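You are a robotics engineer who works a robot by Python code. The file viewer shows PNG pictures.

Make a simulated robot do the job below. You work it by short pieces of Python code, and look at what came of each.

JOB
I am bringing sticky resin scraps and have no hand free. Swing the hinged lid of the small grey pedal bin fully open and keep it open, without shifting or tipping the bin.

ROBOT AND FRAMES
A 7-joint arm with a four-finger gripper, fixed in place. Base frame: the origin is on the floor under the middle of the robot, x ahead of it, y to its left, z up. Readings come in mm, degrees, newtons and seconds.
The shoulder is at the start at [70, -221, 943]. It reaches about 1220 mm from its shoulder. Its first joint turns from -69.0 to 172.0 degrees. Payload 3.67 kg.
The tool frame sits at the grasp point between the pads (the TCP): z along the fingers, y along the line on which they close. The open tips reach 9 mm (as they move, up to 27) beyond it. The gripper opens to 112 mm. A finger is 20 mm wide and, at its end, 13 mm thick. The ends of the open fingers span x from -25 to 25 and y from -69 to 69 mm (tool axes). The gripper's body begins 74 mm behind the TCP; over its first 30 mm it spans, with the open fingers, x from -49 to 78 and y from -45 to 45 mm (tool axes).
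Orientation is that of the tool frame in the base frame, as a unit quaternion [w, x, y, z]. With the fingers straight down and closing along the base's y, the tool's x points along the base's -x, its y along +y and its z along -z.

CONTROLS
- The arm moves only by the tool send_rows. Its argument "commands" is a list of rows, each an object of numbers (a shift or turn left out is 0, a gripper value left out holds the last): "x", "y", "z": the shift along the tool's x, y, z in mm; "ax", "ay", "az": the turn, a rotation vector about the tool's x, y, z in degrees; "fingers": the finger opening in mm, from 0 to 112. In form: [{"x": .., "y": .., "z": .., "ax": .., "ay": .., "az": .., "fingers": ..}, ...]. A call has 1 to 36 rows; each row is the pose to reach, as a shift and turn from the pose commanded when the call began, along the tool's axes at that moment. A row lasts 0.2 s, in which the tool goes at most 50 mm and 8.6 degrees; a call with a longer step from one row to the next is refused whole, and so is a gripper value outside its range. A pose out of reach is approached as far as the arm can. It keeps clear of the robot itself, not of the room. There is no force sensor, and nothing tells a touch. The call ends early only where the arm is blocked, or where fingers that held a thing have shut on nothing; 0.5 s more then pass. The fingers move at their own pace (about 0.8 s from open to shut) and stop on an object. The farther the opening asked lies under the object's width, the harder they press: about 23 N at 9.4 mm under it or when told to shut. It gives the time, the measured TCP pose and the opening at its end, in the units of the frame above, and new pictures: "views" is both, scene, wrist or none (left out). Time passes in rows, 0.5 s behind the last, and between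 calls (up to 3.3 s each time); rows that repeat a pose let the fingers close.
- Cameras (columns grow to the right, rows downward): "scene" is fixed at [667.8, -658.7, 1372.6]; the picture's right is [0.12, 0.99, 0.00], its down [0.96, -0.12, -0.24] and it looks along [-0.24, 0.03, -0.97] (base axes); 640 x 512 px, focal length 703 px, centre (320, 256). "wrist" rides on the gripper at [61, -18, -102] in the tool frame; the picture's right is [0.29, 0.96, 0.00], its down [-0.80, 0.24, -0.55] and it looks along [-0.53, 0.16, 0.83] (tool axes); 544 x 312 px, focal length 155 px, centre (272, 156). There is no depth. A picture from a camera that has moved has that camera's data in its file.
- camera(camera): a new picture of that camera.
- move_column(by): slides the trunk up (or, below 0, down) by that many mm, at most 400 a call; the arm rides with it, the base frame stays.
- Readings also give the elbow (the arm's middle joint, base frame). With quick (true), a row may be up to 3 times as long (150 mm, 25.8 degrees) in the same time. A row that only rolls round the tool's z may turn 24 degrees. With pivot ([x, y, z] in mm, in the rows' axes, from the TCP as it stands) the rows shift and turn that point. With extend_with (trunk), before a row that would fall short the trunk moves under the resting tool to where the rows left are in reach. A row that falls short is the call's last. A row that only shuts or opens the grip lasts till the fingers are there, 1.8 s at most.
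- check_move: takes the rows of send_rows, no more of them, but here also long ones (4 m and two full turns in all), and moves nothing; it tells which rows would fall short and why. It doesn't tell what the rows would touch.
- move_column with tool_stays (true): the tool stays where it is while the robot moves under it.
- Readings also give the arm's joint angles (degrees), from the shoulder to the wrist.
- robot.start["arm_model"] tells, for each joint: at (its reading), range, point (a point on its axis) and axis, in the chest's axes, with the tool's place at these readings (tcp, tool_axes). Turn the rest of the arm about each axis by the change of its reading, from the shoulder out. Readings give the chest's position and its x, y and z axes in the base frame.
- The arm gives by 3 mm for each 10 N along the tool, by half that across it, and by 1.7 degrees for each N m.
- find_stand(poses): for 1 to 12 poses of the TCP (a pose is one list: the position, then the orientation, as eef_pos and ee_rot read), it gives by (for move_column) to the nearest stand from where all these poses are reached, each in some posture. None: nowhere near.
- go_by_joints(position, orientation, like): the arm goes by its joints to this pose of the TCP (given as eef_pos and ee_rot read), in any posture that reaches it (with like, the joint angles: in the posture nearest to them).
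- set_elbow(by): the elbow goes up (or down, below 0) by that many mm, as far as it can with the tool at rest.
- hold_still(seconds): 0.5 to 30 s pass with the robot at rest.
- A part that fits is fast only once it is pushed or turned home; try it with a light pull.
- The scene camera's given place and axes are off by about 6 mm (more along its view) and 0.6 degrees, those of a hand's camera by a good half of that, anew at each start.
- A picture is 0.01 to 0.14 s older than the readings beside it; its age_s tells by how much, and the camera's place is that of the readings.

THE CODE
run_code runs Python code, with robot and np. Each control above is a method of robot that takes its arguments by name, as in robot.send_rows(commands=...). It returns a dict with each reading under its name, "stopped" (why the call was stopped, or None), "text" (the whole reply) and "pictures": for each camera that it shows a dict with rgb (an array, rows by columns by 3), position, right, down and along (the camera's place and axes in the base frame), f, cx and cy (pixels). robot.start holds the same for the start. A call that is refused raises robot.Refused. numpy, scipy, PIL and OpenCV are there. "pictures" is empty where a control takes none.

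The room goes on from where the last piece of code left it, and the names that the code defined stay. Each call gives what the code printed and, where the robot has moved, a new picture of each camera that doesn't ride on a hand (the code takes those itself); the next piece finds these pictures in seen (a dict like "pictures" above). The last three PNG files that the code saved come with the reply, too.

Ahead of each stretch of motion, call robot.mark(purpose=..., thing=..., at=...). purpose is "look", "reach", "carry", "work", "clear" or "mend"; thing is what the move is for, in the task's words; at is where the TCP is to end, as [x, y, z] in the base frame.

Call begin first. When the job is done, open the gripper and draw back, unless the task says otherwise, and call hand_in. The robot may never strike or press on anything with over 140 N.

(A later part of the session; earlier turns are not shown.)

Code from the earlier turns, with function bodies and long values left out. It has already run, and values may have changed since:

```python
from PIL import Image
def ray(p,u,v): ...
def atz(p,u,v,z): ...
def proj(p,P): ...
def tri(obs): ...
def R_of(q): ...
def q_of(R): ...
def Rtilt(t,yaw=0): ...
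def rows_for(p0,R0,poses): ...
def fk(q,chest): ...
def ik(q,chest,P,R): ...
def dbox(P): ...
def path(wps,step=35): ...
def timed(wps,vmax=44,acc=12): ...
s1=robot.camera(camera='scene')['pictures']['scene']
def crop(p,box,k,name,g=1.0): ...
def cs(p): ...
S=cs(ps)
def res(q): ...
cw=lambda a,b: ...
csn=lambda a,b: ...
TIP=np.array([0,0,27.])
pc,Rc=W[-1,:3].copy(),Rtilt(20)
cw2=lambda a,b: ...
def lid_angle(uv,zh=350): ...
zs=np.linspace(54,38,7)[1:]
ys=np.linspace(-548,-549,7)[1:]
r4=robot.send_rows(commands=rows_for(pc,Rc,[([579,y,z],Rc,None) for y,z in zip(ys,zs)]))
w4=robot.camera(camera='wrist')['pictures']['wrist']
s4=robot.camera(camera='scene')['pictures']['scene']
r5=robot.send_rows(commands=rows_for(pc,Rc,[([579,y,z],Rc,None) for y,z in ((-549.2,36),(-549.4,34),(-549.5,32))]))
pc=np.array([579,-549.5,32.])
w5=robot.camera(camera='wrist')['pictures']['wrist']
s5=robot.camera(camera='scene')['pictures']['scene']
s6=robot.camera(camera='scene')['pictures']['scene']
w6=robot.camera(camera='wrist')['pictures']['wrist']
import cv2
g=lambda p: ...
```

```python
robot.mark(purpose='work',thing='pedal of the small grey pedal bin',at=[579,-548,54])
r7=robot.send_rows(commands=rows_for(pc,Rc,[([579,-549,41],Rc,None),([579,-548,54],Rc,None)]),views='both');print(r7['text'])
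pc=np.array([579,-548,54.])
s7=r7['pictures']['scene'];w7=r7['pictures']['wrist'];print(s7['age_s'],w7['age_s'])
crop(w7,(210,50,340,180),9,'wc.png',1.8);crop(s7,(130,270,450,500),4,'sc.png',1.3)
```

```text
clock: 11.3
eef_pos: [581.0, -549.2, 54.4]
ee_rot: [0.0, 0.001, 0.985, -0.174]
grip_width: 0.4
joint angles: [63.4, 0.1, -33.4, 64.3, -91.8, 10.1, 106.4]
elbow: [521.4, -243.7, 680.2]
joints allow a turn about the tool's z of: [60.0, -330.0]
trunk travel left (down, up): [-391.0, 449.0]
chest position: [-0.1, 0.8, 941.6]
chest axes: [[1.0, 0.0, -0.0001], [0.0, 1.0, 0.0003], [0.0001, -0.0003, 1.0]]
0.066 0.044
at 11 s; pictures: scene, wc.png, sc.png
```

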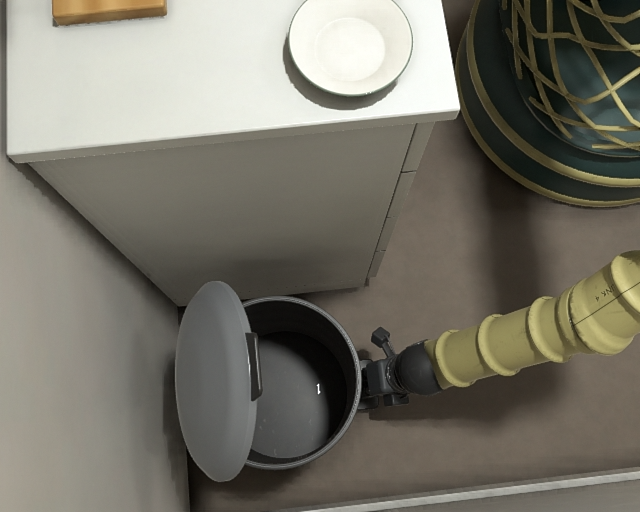

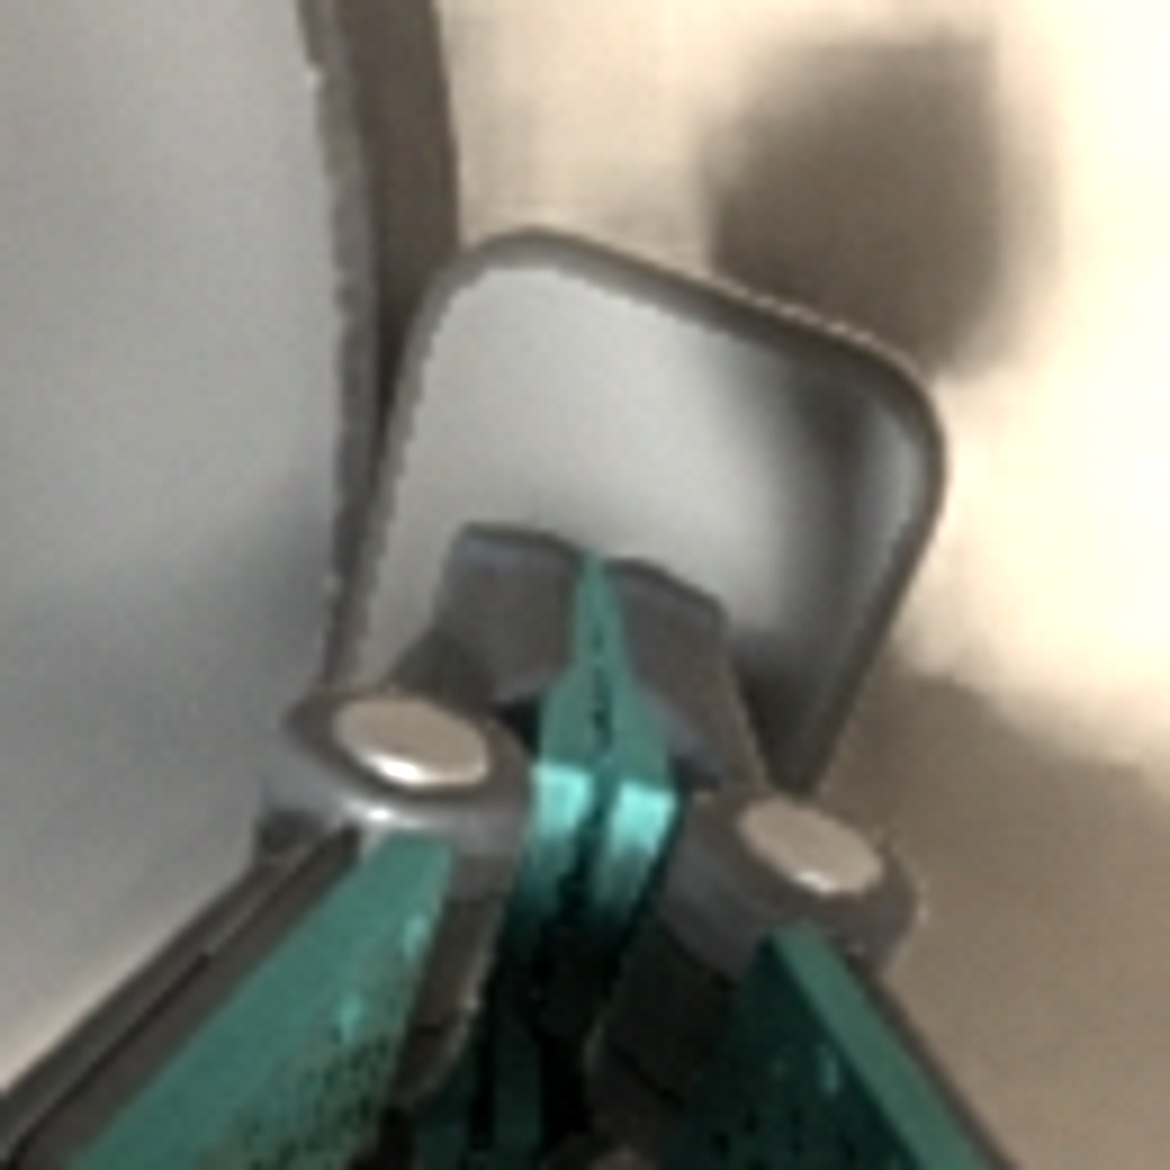

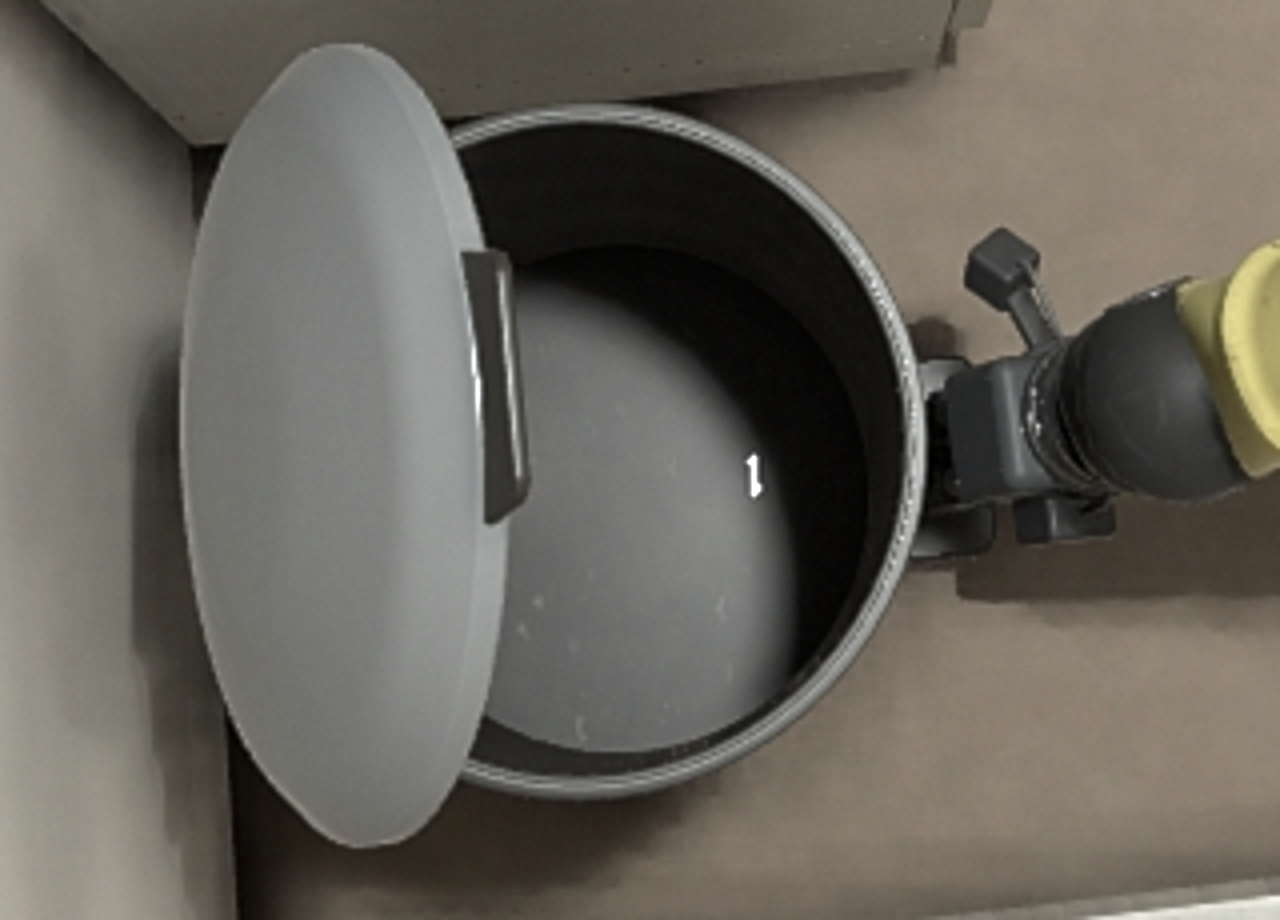

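```python
c=robot.camera(camera='scene');print(c['text']);s8=c['pictures']['scene']
print(lid_angle(np.array([130+518/4,270+378/4])))
crop(s8,(130,270,450,500),4,'sc.png',1.3)
```

```text
taken
(63.6, np.float64(2.3), array([ 577. , -832.2,  350. ]), np.float64(268.8373511092233))
at 12 s; pictures: sc.png
```

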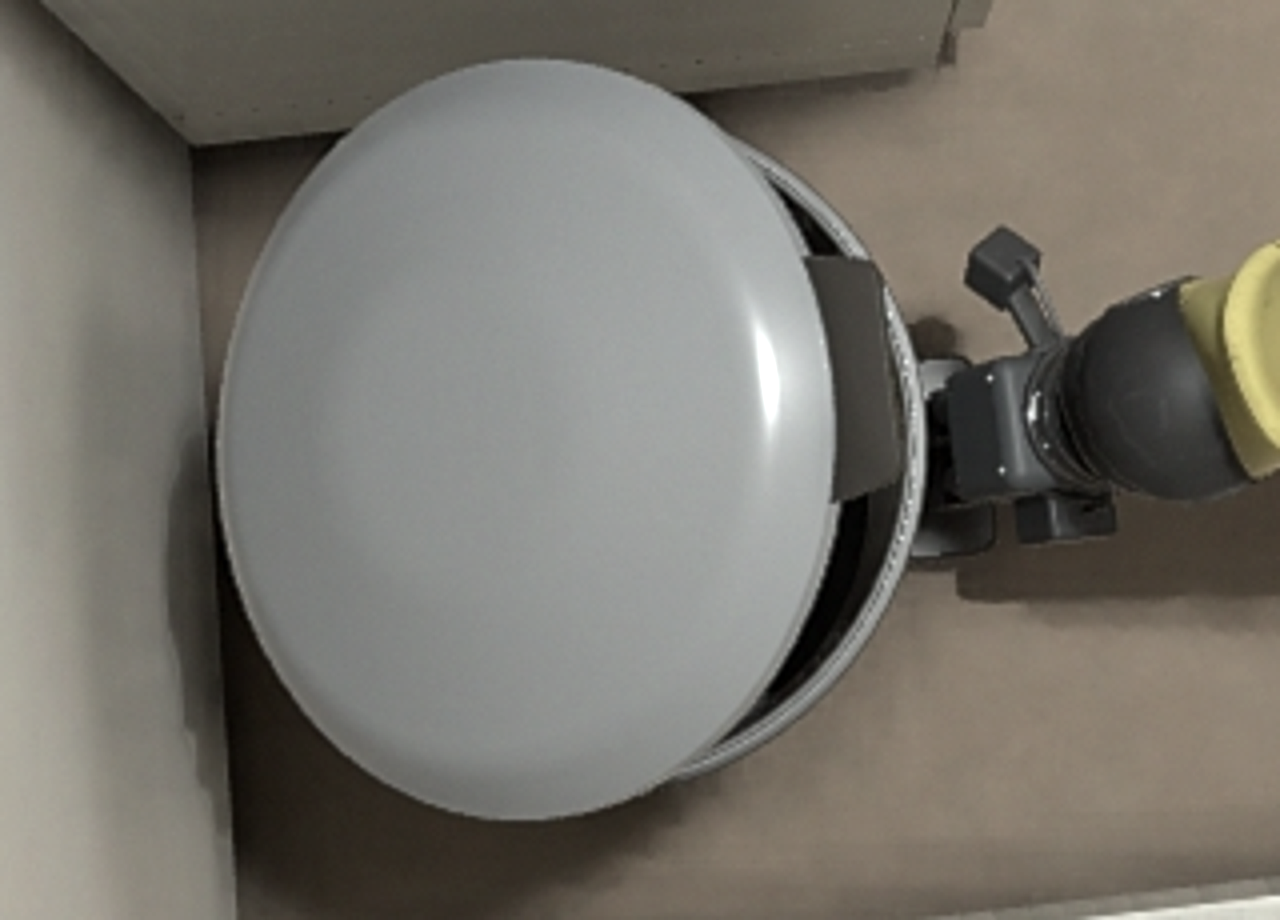

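```python
tip0=pc+Rc.apply(TIP);print(tip0)
WT=timed([[*tip0,20],[579,-554,75,24],[580,-552,180,54],[580,-566,292,88]],vmax=27,acc=14)
poses1=[(wv[:3]-Rtilt(wv[3]).apply(TIP),Rtilt(wv[3]),None) for wv in WT]
print(WT,np.diff(WT[:,3]))
EDGE=np.array([0,-11,26.])
def arc_pose(th,t,H=np.array([577,-834,338.]),L=258,n=0):
    a=np.radians(th);X=H+np.array([3*np.cos(a),L*np.cos(a)-n*np.sin(a),L*np.sin(a)+n*np.cos(a)])
    return X-Rtilt(t).apply(EDGE),Rtilt(t),None
poses2=[arc_pose(th,88-th*0.5) for th in range(0,101,10)]
print(robot.check_move(commands=rows_for(pc,Rc,poses1+poses2))['text'])
q=np.array(r7['joint angles']);ch=np.array(robot.start['chest position'])
for X,R_,_ in poses1+poses2:
    q=ik(q,ch,X,R_);p,r,pts,A=fk(q,ch)
    seg=np.vstack([np.linspace(pts[1],pts[3],20),np.linspace(pts[3],pts[5],20)])
    print(X,q,pts[3],round(dbox(seg).min()))
```

```text
[ 579.  -557.2   28.6]
[[ 579.  -556.1   42.2   20.7]
 [ 579.  -554.3   68.5   23.2]
 [ 579.1 -553.4   94.9   27.5]
 [ 579.4 -552.7  121.2   34.8]
 [ 579.8 -552.2  147.6   43.5]
 [ 580.  -552.   174.    52.2]
 [ 580.  -552.6  200.3   60. ]
 [ 580.  -555.   226.6   67.9]
 [ 580.  -558.7  252.6   75.8]
 [ 580.  -563.4  278.6   83.8]
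 [ 580.  -566.   292.    88. ]] [2.6 4.3 7.2 8.7 8.7 7.8 7.9 7.9 8.  4.2]
every row is in reach
[ 579.  -546.6   67.5] [ 65.3   0.4 -31.5  66.8 -88.6   8.4 101. ] [ 529.9 -243.8  697.6] 174
[ 579.  -543.6   93.4] [ 68.   -1.4 -31.8  71.4 -79.9   6.2  92.5] [ 541.  -227.6  718.7] 176
[ 579.1 -540.9  118.8] [ 68.8  -5.6 -35.4  75.3 -73.6   4.7  90.1] [ 543.9 -191.6  726.9] 182
[ 579.4 -537.3  143.4] [ 69.7  -9.  -36.3  78.2 -71.8  -2.   90.6] [ 545.  -161.5  735.5] 193
[ 579.8 -533.6  167.2] [ 70.6 -11.1 -35.   79.8 -70.5 -12.1  90.3] [ 545.8 -142.   744.1] 209
[ 580.  -530.7  190.5] [ 70.8 -13.1 -34.5  80.5 -68.1 -21.7  89.2] [ 543.5 -123.9  746.5] 224
[ 580.  -529.2  213.8] [ 70.6 -14.9 -34.8  80.7 -65.8 -29.8  88.4] [ 539.6 -108.1  745.8] 237
[ 580.  -530.   236.7] [ 69.9 -16.3 -35.6  80.4 -63.6 -37.6  87.6] [534.5 -96.  741.1] 246
[ 580.  -532.5  259.3] [ 68.7 -17.3 -36.9  79.6 -61.7 -45.2  86.9] [528.6 -87.6 733. ] 251
[ 580.  -536.5  281.5] [ 67.2 -17.9 -38.5  78.4 -60.1 -52.6  86.2] [522.2 -83.1 722.3] 252
[ 580.  -539.   292.9] [ 66.4 -18.  -39.4  77.6 -59.4 -56.4  85.8] [518.7 -82.3 715.9] 251
[ 580.  -549.6  327.9] [ 69.3 -19.2 -40.2  82.6 -60.6 -53.7  87. ] [527.2 -72.8 740.1] 243
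[ 580.  -552.8  375.1] [ 75.3 -21.5 -40.3  91.4 -63.4 -45.3  88.8] [539.9 -52.7 791.2] 240
[ 579.8 -563.8  420.9] [ 80.8 -22.8 -41.2  98.6 -67.2 -36.8  90.5] [548.5 -41.8 837.6] 230
[ 579.6 -582.5  464.1] [ 85.4 -23.2 -43.3 104.1 -72.2 -28.   92.4] [554.6 -39.4 877.1] 215
[ 579.3 -608.1  503.4] [ 88.6 -22.9 -47.  108.1 -78.8 -18.5  95.6] [559.  -43.3 905.7] 197
[ 578.9 -640.   537.6] [ 88.7 -22.9 -54.1 110.2 -93.2  -6.7 107.6] [560.3 -46.  910.2] 180
[ 578.5 -677.1  565.9] [  96.6  -15.5  -50.6  110.6 -123.6   -7.   128.4] [ 578.3 -109.1  978.4] 171
[ 578.  -718.4  587.3] [ 104.5   -6.4  -47.   109.1 -131.2   -7.9  125.2] [ 579.8 -189.5 1048.9] 170
[ 577.5 -762.5  601.3] [ 109.7    1.6  -45.9  106.  -137.    -5.7  122. ] [ 567.6 -262.  1094. ] 168
[ 577.  -808.2  607.5] [ 113.1    8.9  -45.9  101.4 -141.3   -1.5  118.9] [ 549.3 -327.5 1119.1] 166
[ 576.5 -854.1  605.8] [ 114.8   15.7  -46.    95.4 -144.3    4.1  116.2] [ 529.2 -386.8 1126.6] 164
at 12 s; pictures: scene
```

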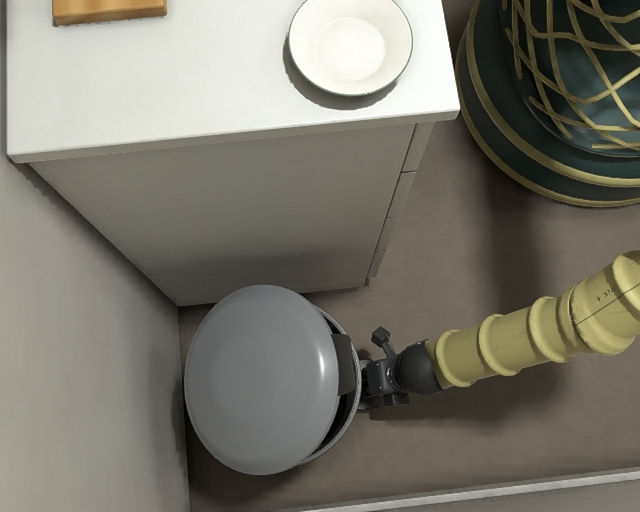

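```python
WT=timed([[*tip0,20],[579,-554,70,25],[580,-552,175,55],[580,-564,287,88]],vmax=27,acc=14)
print(np.diff(WT[:,3]).max())
poses1=[(wv[:3]-Rtilt(wv[3]).apply(TIP),Rtilt(wv[3]),None) for wv in WT]
robot.mark(purpose='reach',thing='tab of the hinged lid of the small grey pedal bin',at=[float(v) for v in poses1[-1][0]])
r9=robot.send_rows(commands=rows_for(pc,Rc,poses1));print(r9['text'],r9['stopped'])
pc,Rc=poses1[-1][0].copy(),poses1[-1][1]
w9=robot.camera(camera='wrist')['pictures']['wrist'];s9=robot.camera(camera='scene')['pictures']['scene']
Image.fromarray(w9['rgb']).resize((1632,936),Image.LANCZOS).point(lambda x:min(255,int(x*1.3))).save('w.png')
crop(w9,(190,30,320,160),9,'wc.png',1.6);crop(s9,(340,305,460,425),9,'sc.png',1.8)
```

```text
8.342325636469148
clock: 14.7
eef_pos: [582.0, -537.4, 287.0]
ee_rot: [-0.001, -0.001, 0.719, -0.695]
grip_width: 0.4
joint angles: [69.8, -12.3, -29.2, 76.4, -69.3, -63.5, 88.7]
elbow: [542.4, -128.4, 735.6]
joints allow a turn about the tool's z of: [80.0, -260.0]
trunk travel left (down, up): [-391.0, 449.0]
chest position: [0.1, 0.8, 942.1]
chest axes: [[1.0, 0.0, -0.0003], [0.0, 1.0, 0.0003], [0.0003, -0.0003, 1.0]] None
at 15 s; pictures: scene, w.png, wc.png, sc.png
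```

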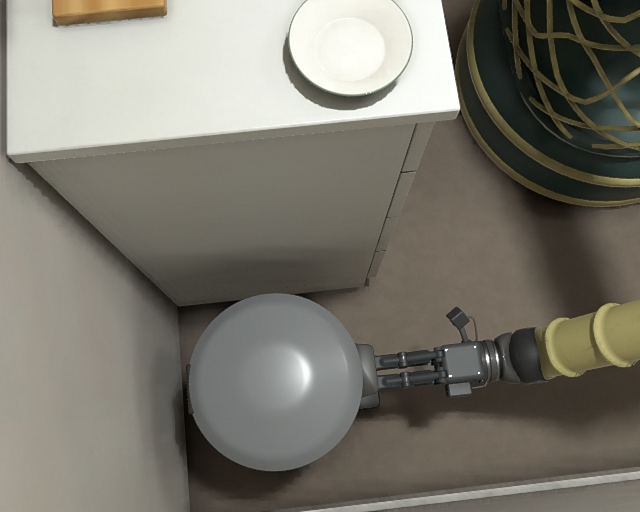

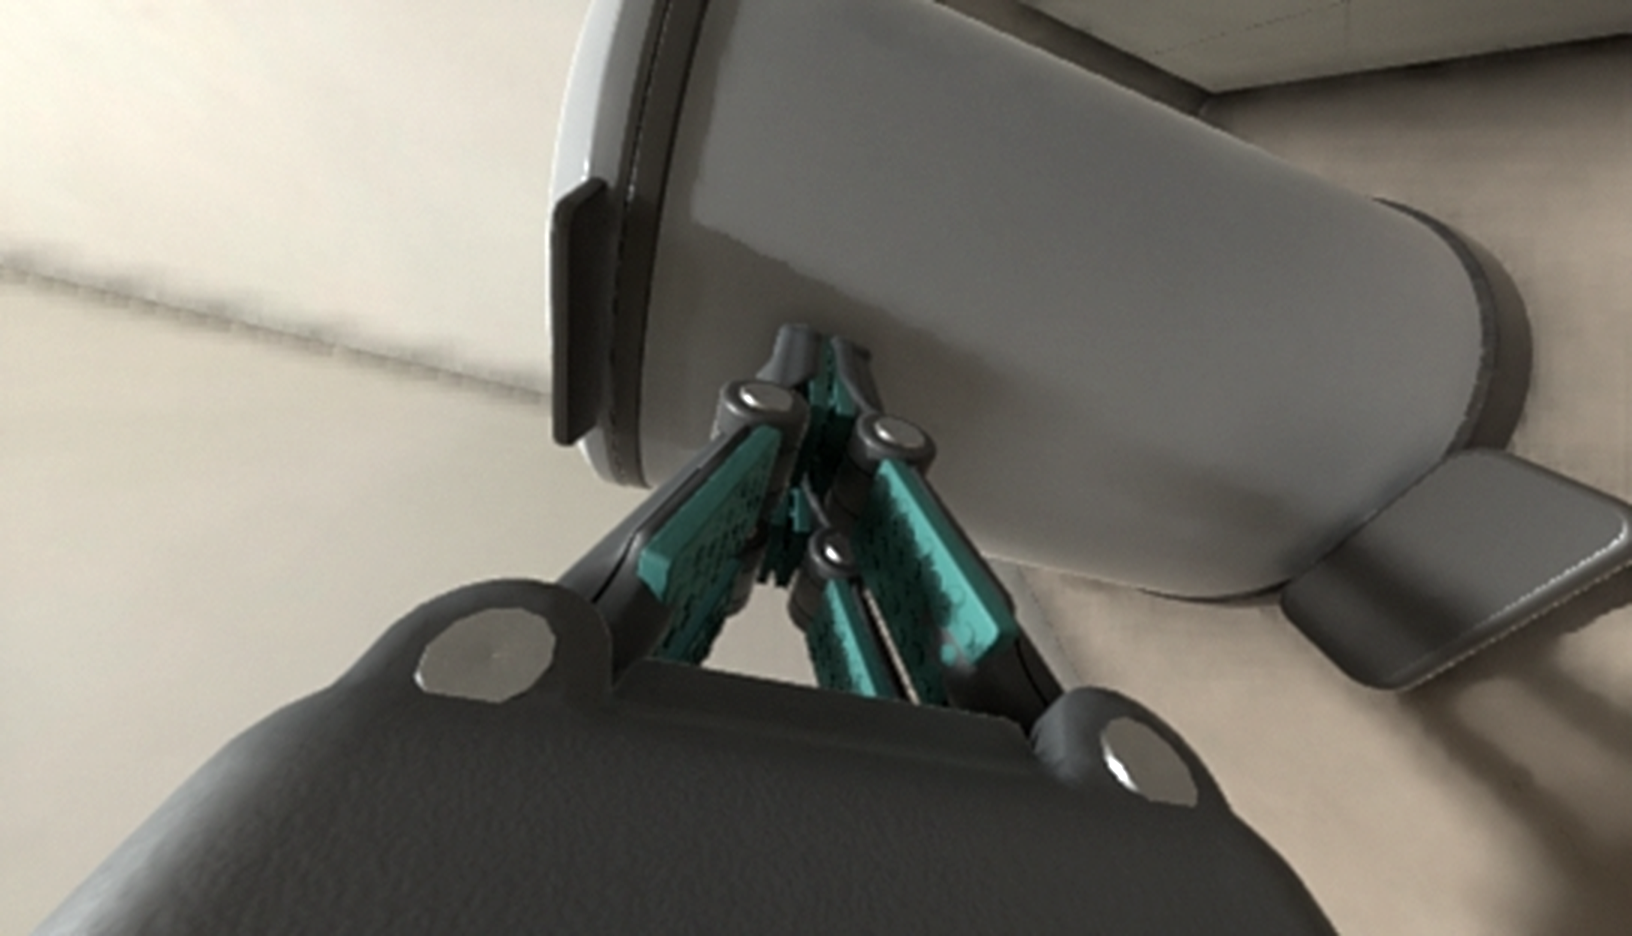

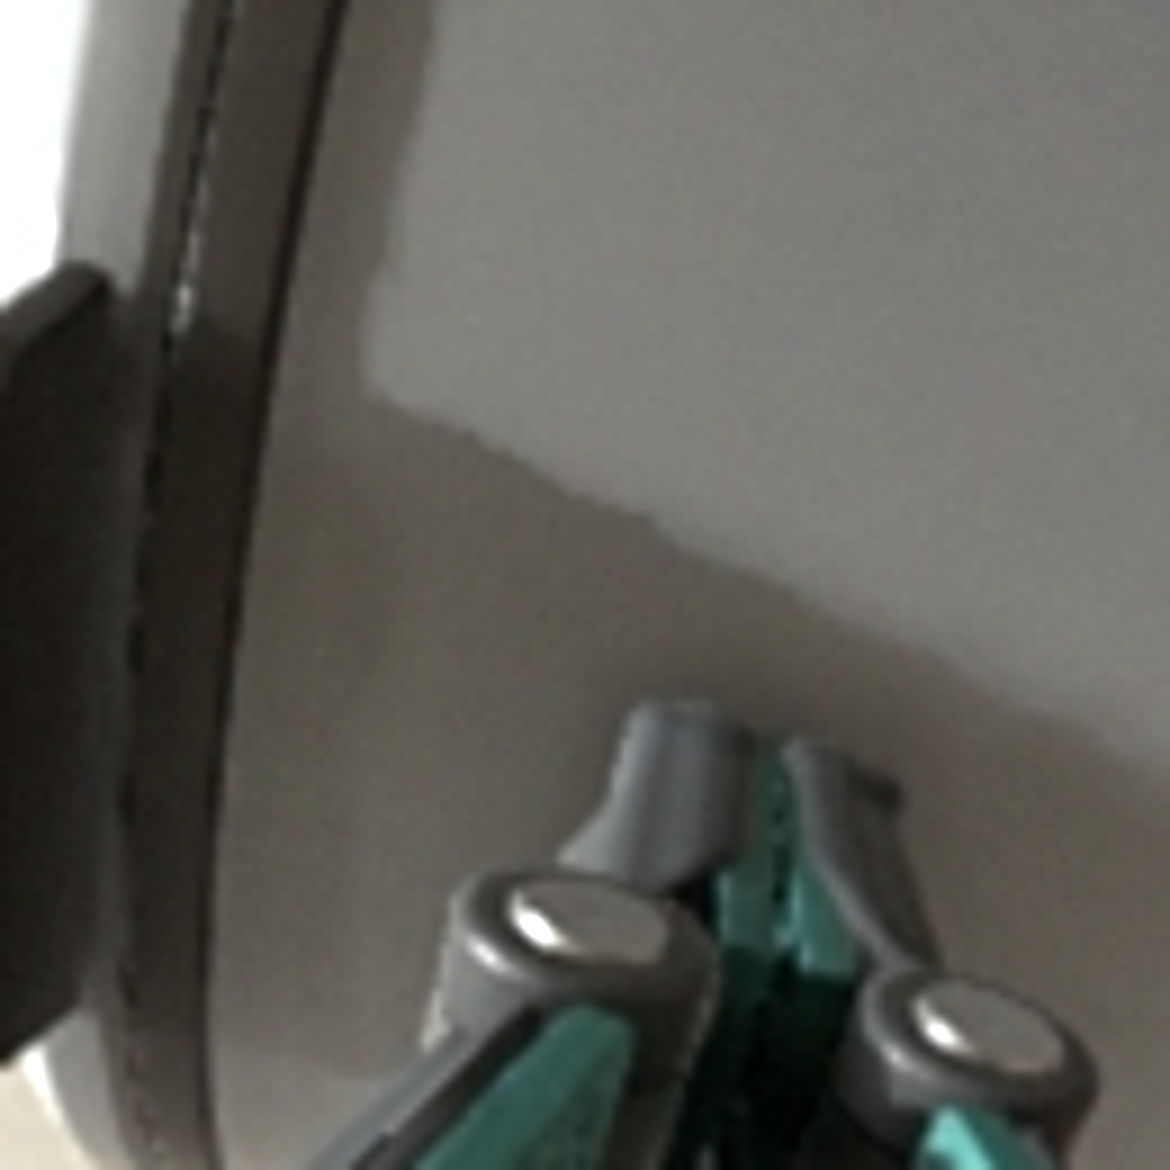

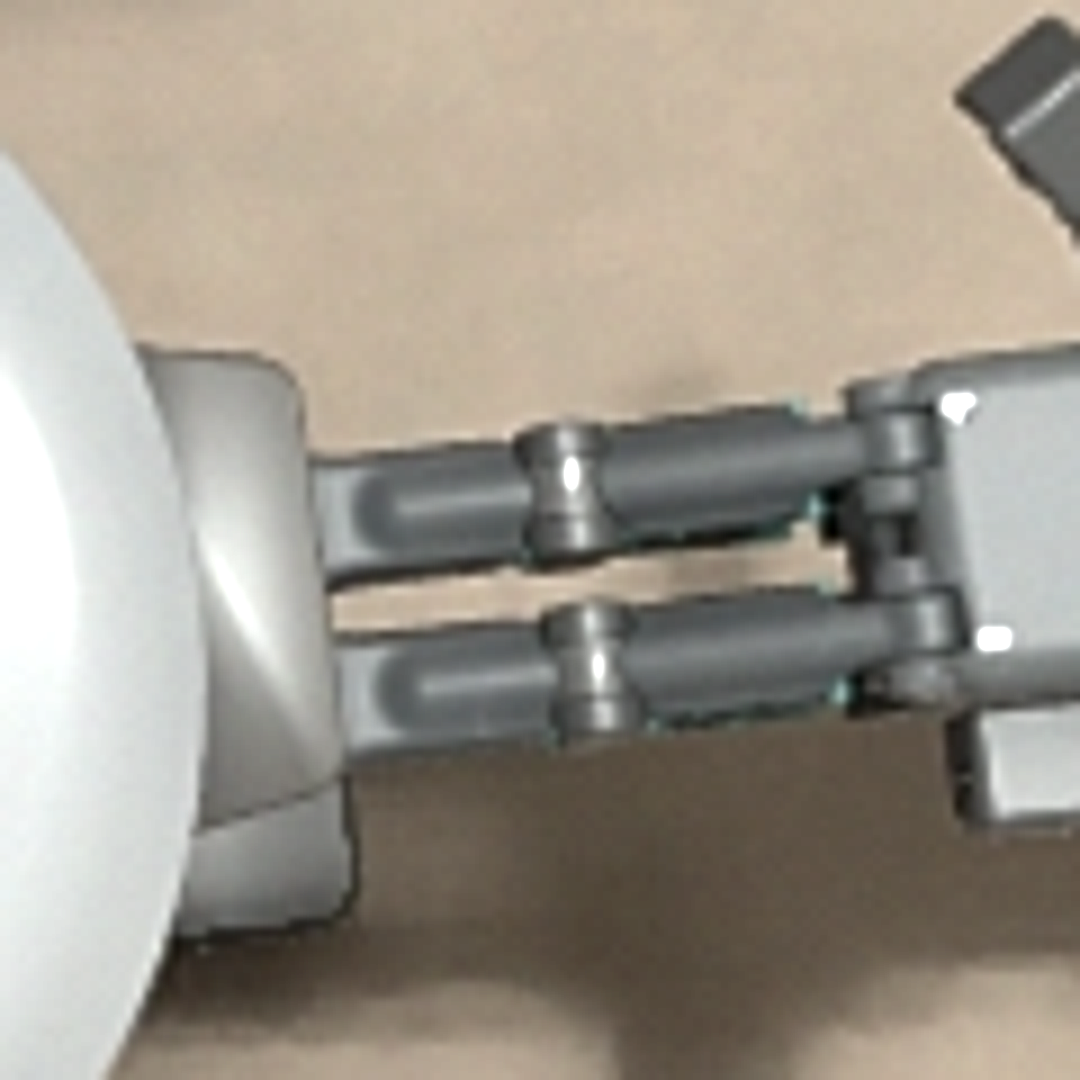

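```python
print('bin shift',cv2.phaseCorrelate(g(s1)[400:480,200:340],g(s9)[400:480,200:340]))
def aty(p,u,v,y):
    o,d=ray(p,u,v);return o+d*(y-o[1])/d[1]
w9c=dict(w9);w9c['position']=np.array(w9['position'])+Rc.apply([0,3.5,0])
print(w9['position'])
print('tab root',tri([(w9c,598/3,178/3),(S,*csn(138,343))]))
print('tab corner near',tri([(w9c,558/3,203/3),(S,*csn(287,365))]))
print('tab corner far',tri([(w9c,560/3,444/3),(S,*csn(338,775))]))
for y in (-560,-564,-568): print('under',aty(w9c,570/3,320/3,y),'top',aty(w9c,553/3,320/3,y))
print('band',aty(w9c,614/3,320/3,-585),aty(w9c,645/3,320/3,-585),aty(w9c,604/3,320/3,-584))
for z in (345,355,365): print(z,atz(S,165+283/12,340+295/12,z),atz(S,165+312/12,340+890/12,z),'lid front',atz(S,363,375,z),'tab',atz(S,375.8,368.5,z))
print('wall',atz(S,178.5,306.5,0),atz(S,189,511,0))
```

```text
bin shift ((-0.023106893526758654, 0.04497000976572707), 1.0042476077874503)
[ 519.9 -435.8  309.7]
tab root (array([ 541.2, -588.3,  357. ]), [array([ 0. , -0.2]), array([0. , 0.2])])
tab corner near (array([ 546.8, -565.2,  358. ]), [array([0.1, 1.2]), array([-0.2, -0.4])])
tab corner far (array([ 613.9, -565.2,  357.3]), [array([ 0.4, -1.4]), array([0.7, 0.8])])
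under [ 571.9 -560.   353.1] top [ 573.2 -560.   357.3]
under [ 573.6 -564.   354.6] top [ 574.9 -564.   358.9]
under [ 575.3 -568.   356.1] top [ 576.6 -568.   360.6]
band [ 578.6 -585.   349.5] [ 575.9 -585.   340.3] [ 579.1 -584.   352.2]
345 [ 541.4 -832.4  345. ] [ 612.2 -834.4  345. ] lid front [ 586.8 -582.6  345. ] tab [ 579.8 -562.9  345. ]
355 [ 542.6 -830.7  355. ] [ 612.8 -832.7  355. ] lid front [ 587.6 -583.4  355. ] tab [ 580.6 -563.8  355. ]
365 [ 543.8 -829.   365. ] [ 613.3 -831.   365. ] lid front [ 588.4 -584.1  365. ] tab [ 581.5 -564.8  365. ]
wall [ 382.2 -901.7    0. ] [ 768.2 -910.7    0. ]
at 15 s; pictures: none, as the robot has not moved
```

```python
EDGE=np.array([0,-12,26.5]);H=np.array([577,-832.5,350.])
def edge_pt(th,L=257.,n=4.5):
    a=np.radians(th);return H+np.array([3*np.cos(a),L*np.cos(a)-n*np.sin(a),L*np.sin(a)+n*np.cos(a)])
tt=lambda th:88-16*min(th,70)/70
def pose_e(X,t): return (np.array(X,float)-Rtilt(t).apply(EDGE),Rtilt(t),None)
print(pc+Rc.apply(EDGE),edge_pt(0))
poses=[pose_e([580,-568,312],88),pose_e([580,-573,332],88),pose_e([580,-575,349],88)]
poses+=[pose_e(edge_pt(th),tt(th)) for th in (2.5,7,13,20,27,34,41,48,55,61,65.5,69,71)]
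rows=rows_for(pc,Rc,poses)
ck=robot.check_move(commands=rows+rows_for(pc,Rc,[pose_e(edge_pt(th),72) for th in (80,90,98)]))['text'];print(ck)
if 'every row is in reach' in ck:
    robot.mark(purpose='work',thing='hinged lid of the small grey pedal bin',at=[float(v) for v in poses[-1][0]])
    r=robot.send_rows(commands=rows);print(r['text'],r['stopped'])
    pc,Rc=poses[-1][0].copy(),poses[-1][1];print(pc)
def look():
    w=robot.camera(camera='wrist')['pictures']['wrist'];s=robot.camera(camera='scene')['pictures']['scene']
    print('rim shift',cv2.phaseCorrelate(g(s6)[424:480,272:352],g(s)[424:480,272:352]))
    Image.fromarray(w['rgb']).resize((1632,936),Image.LANCZOS).point(lambda x:min(255,int(x*1.3))).save('w.png')
    crop(s,(130,270,450,500),4,'sc.png',1.3);return s,w
s10,w10=look()
```

```text
[ 580.  -563.9  299. ] [ 580.  -575.5  354.5]
every row is in reach
clock: 18.4
eef_pos: [578.6, -723.5, 592.3]
ee_rot: [0.0, 0.0, 0.808, -0.589]
grip_width: 0.4
joint angles: [105.3, -1.0, -36.2, 107.5, -103.9, -37.6, 97.2]
elbow: [576.8, -234.5, 1050.6]
joints allow a turn about the tool's z of: [120.0, -350.0]
trunk travel left (down, up): [-391.0, 449.0]
chest position: [0.4, -0.1, 941.7]
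chest axes: [[1.0, 0.0, -0.0002], [0.0, 1.0, 0.0003], [0.0002, -0.0003, 1.0]] None
[ 578.  -724.2  591.2]
rim shift ((0.178932491801163, 0.17456656302586993), 0.7531785442431768)
at 18 s; pictures: scene, w.png, sc.png
```

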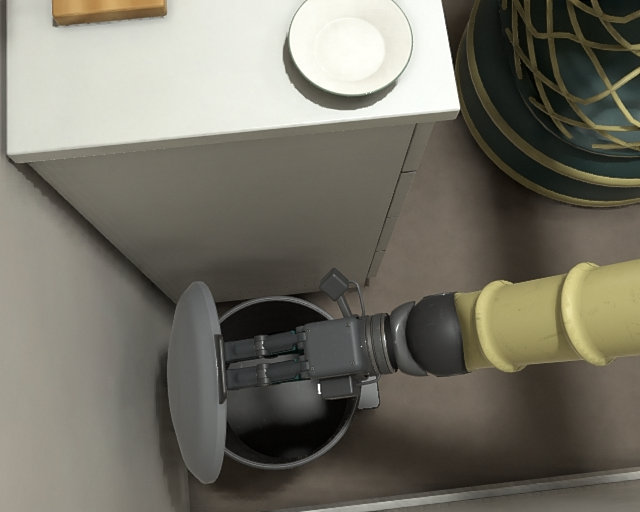

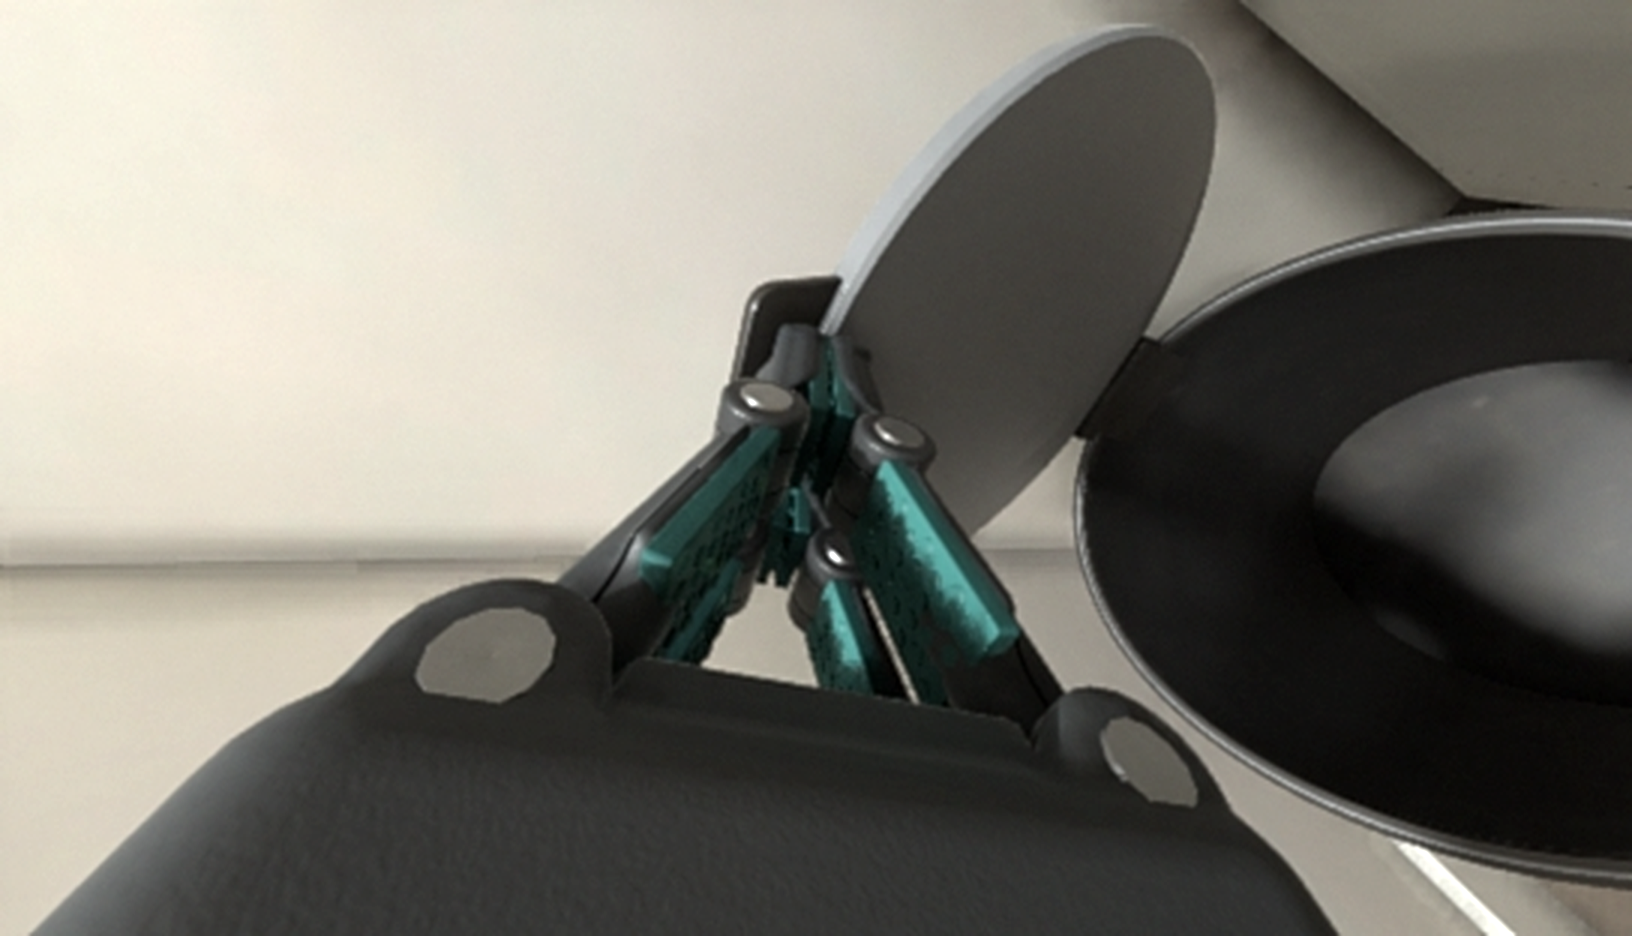

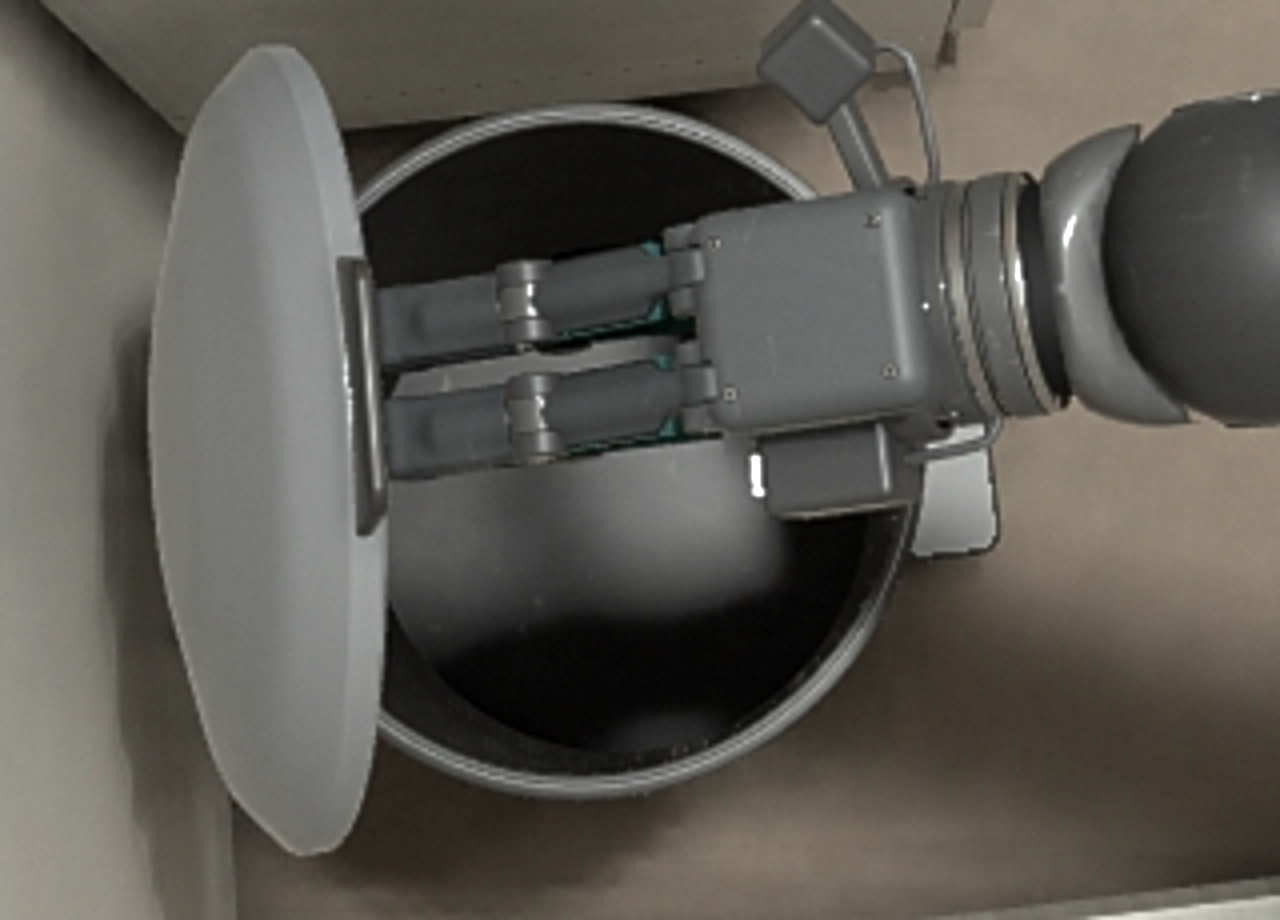

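```python
print('angle',lid_angle(np.array([130+376/4,270+390/4])))
robot.mark(purpose='work',thing='hinged lid of the small grey pedal bin',at=[float(v) for v in pose_e(edge_pt(85),72)[0]])
hist=[]
def rim(s): return cv2.phaseCorrelate(g(s10)[424:480,272:352],g(s)[424:480,272:352])
def swing(ths):
    global pc,Rc,th_now
    for th in ths:
        po=pose_e(edge_pt(th),72-max(0,th-78)*0.5)
        r=robot.send_rows(commands=rows_for(pc,Rc,[po]),views='both');pc,Rc=po[0].copy(),po[1];th_now=th
        s=r['pictures']['scene'];hist.append((th,r));sh=rim(s);print(th,r['eef_pos'],sh,r['stopped'])
        if np.hypot(*sh[0])>0.4 or r['stopped']:break
swing((74.5,78,81.5,85))
s11,w11=look()
```

```text
angle (72.2, np.float64(3.0), array([ 577. , -832.2,  350. ]), np.float64(268.8373511092233))
74.5 [580.0, -738.5, 595.9] ((-0.04503245594565186, -0.013506415215029932), 0.9512260816494624) None
78 [577.7, -754.5, 598.5] ((-0.14353760194813248, 0.020040437373687325), 0.9107304700215657) None
81.5 [577.0, -770.4, 602.2] ((-0.2594580304661207, 0.1586692482171692), 0.8597727992137273) None
85 [578.6, -786.4, 604.1] ((-0.3018454475729726, 0.13297035809728897), 0.7294729806979497) None
rim shift ((0.07011937847772032, 0.28236080051154033), 0.5792837496598562)
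at 21 s; pictures: scene, w.png, sc.png
```

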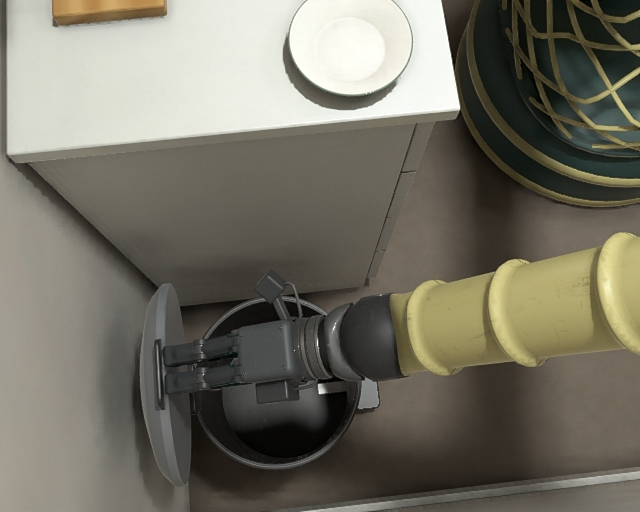

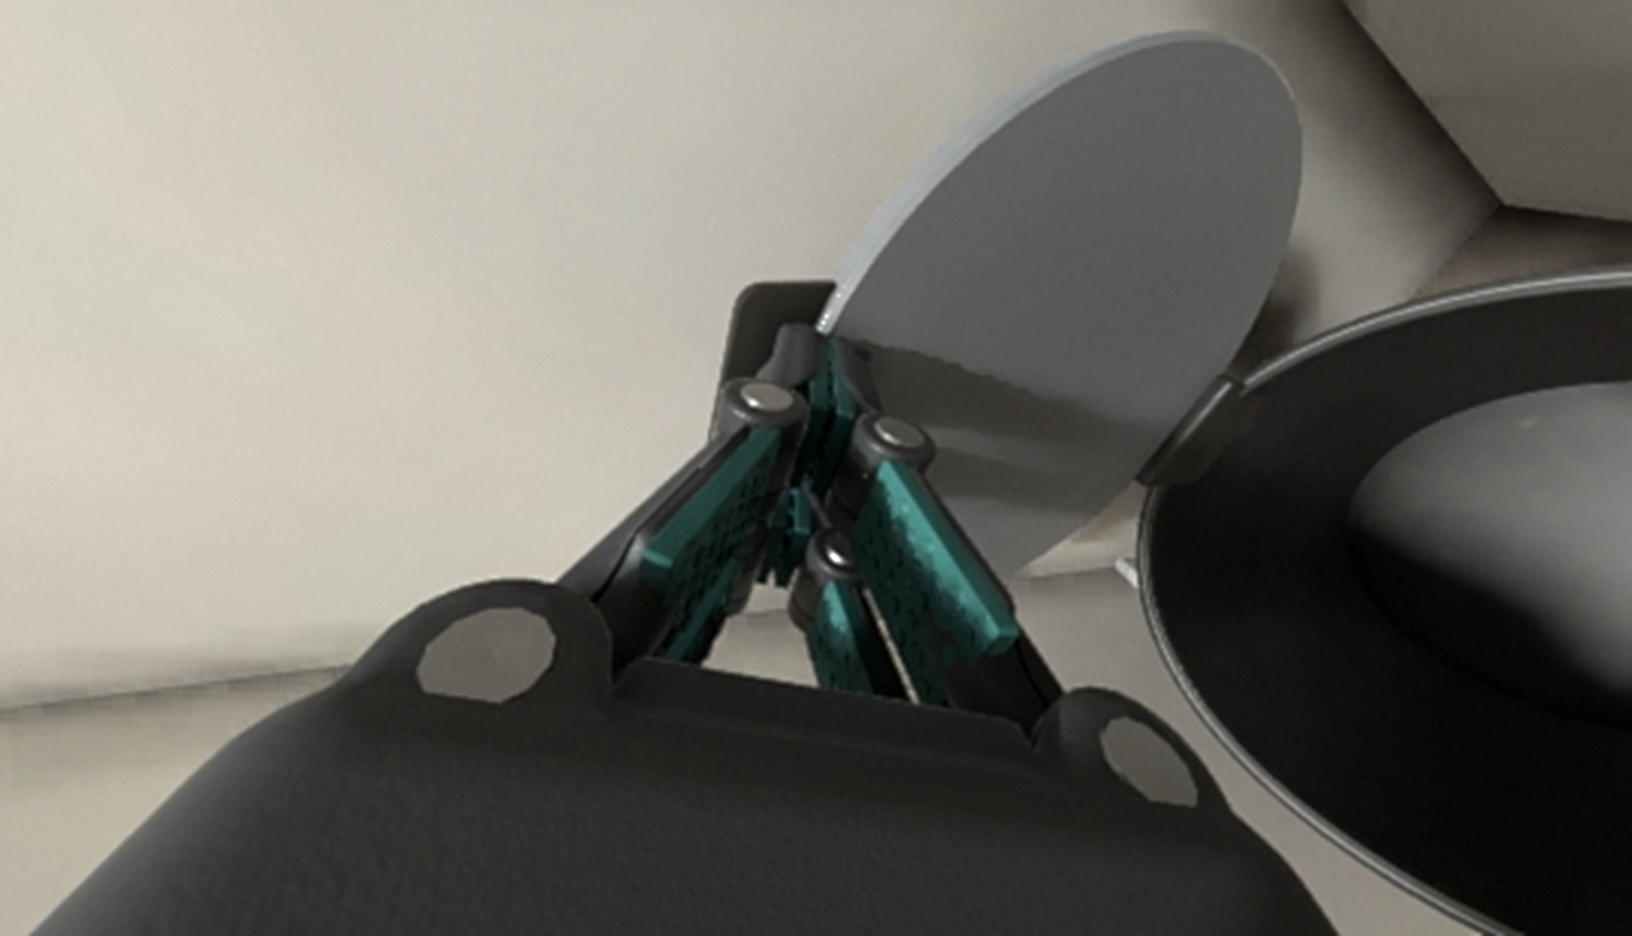

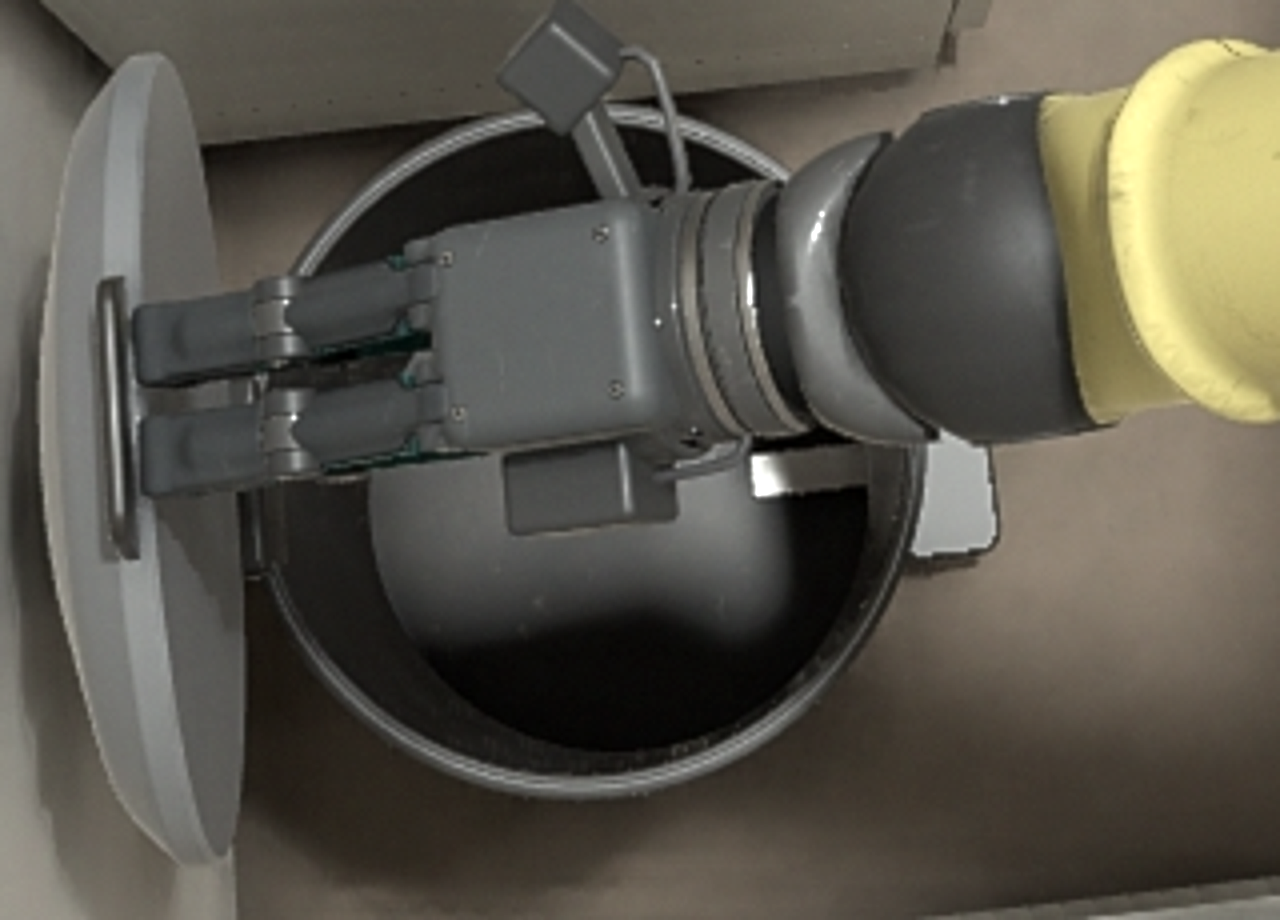

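```python
print('angle',lid_angle(np.array([130+117/4,270+415/4])))
s10=s11
robot.mark(purpose='work',thing='hinged lid of the small grey pedal bin',at=[float(v) for v in pose_e(edge_pt(92.5),64.75)[0]])
swing((89,92.5))
s12,w12=look()
```

```text
angle (87.0, np.float64(3.5), array([ 577. , -832.2,  350. ]), np.float64(268.8373511092233))
89 [577.6, -803.1, 605.3] ((-0.1103478242573459, 0.03043716902858762), 0.9582627484202385) None
92.5 [576.9, -819.4, 607.0] ((-0.1853630288867052, 0.008956692571064906), 0.9382912307977677) None
rim shift ((0.009394617114068637, 0.2182909613796511), 0.5685621230800947)
at 23 s; pictures: scene, w.png, sc.png
```

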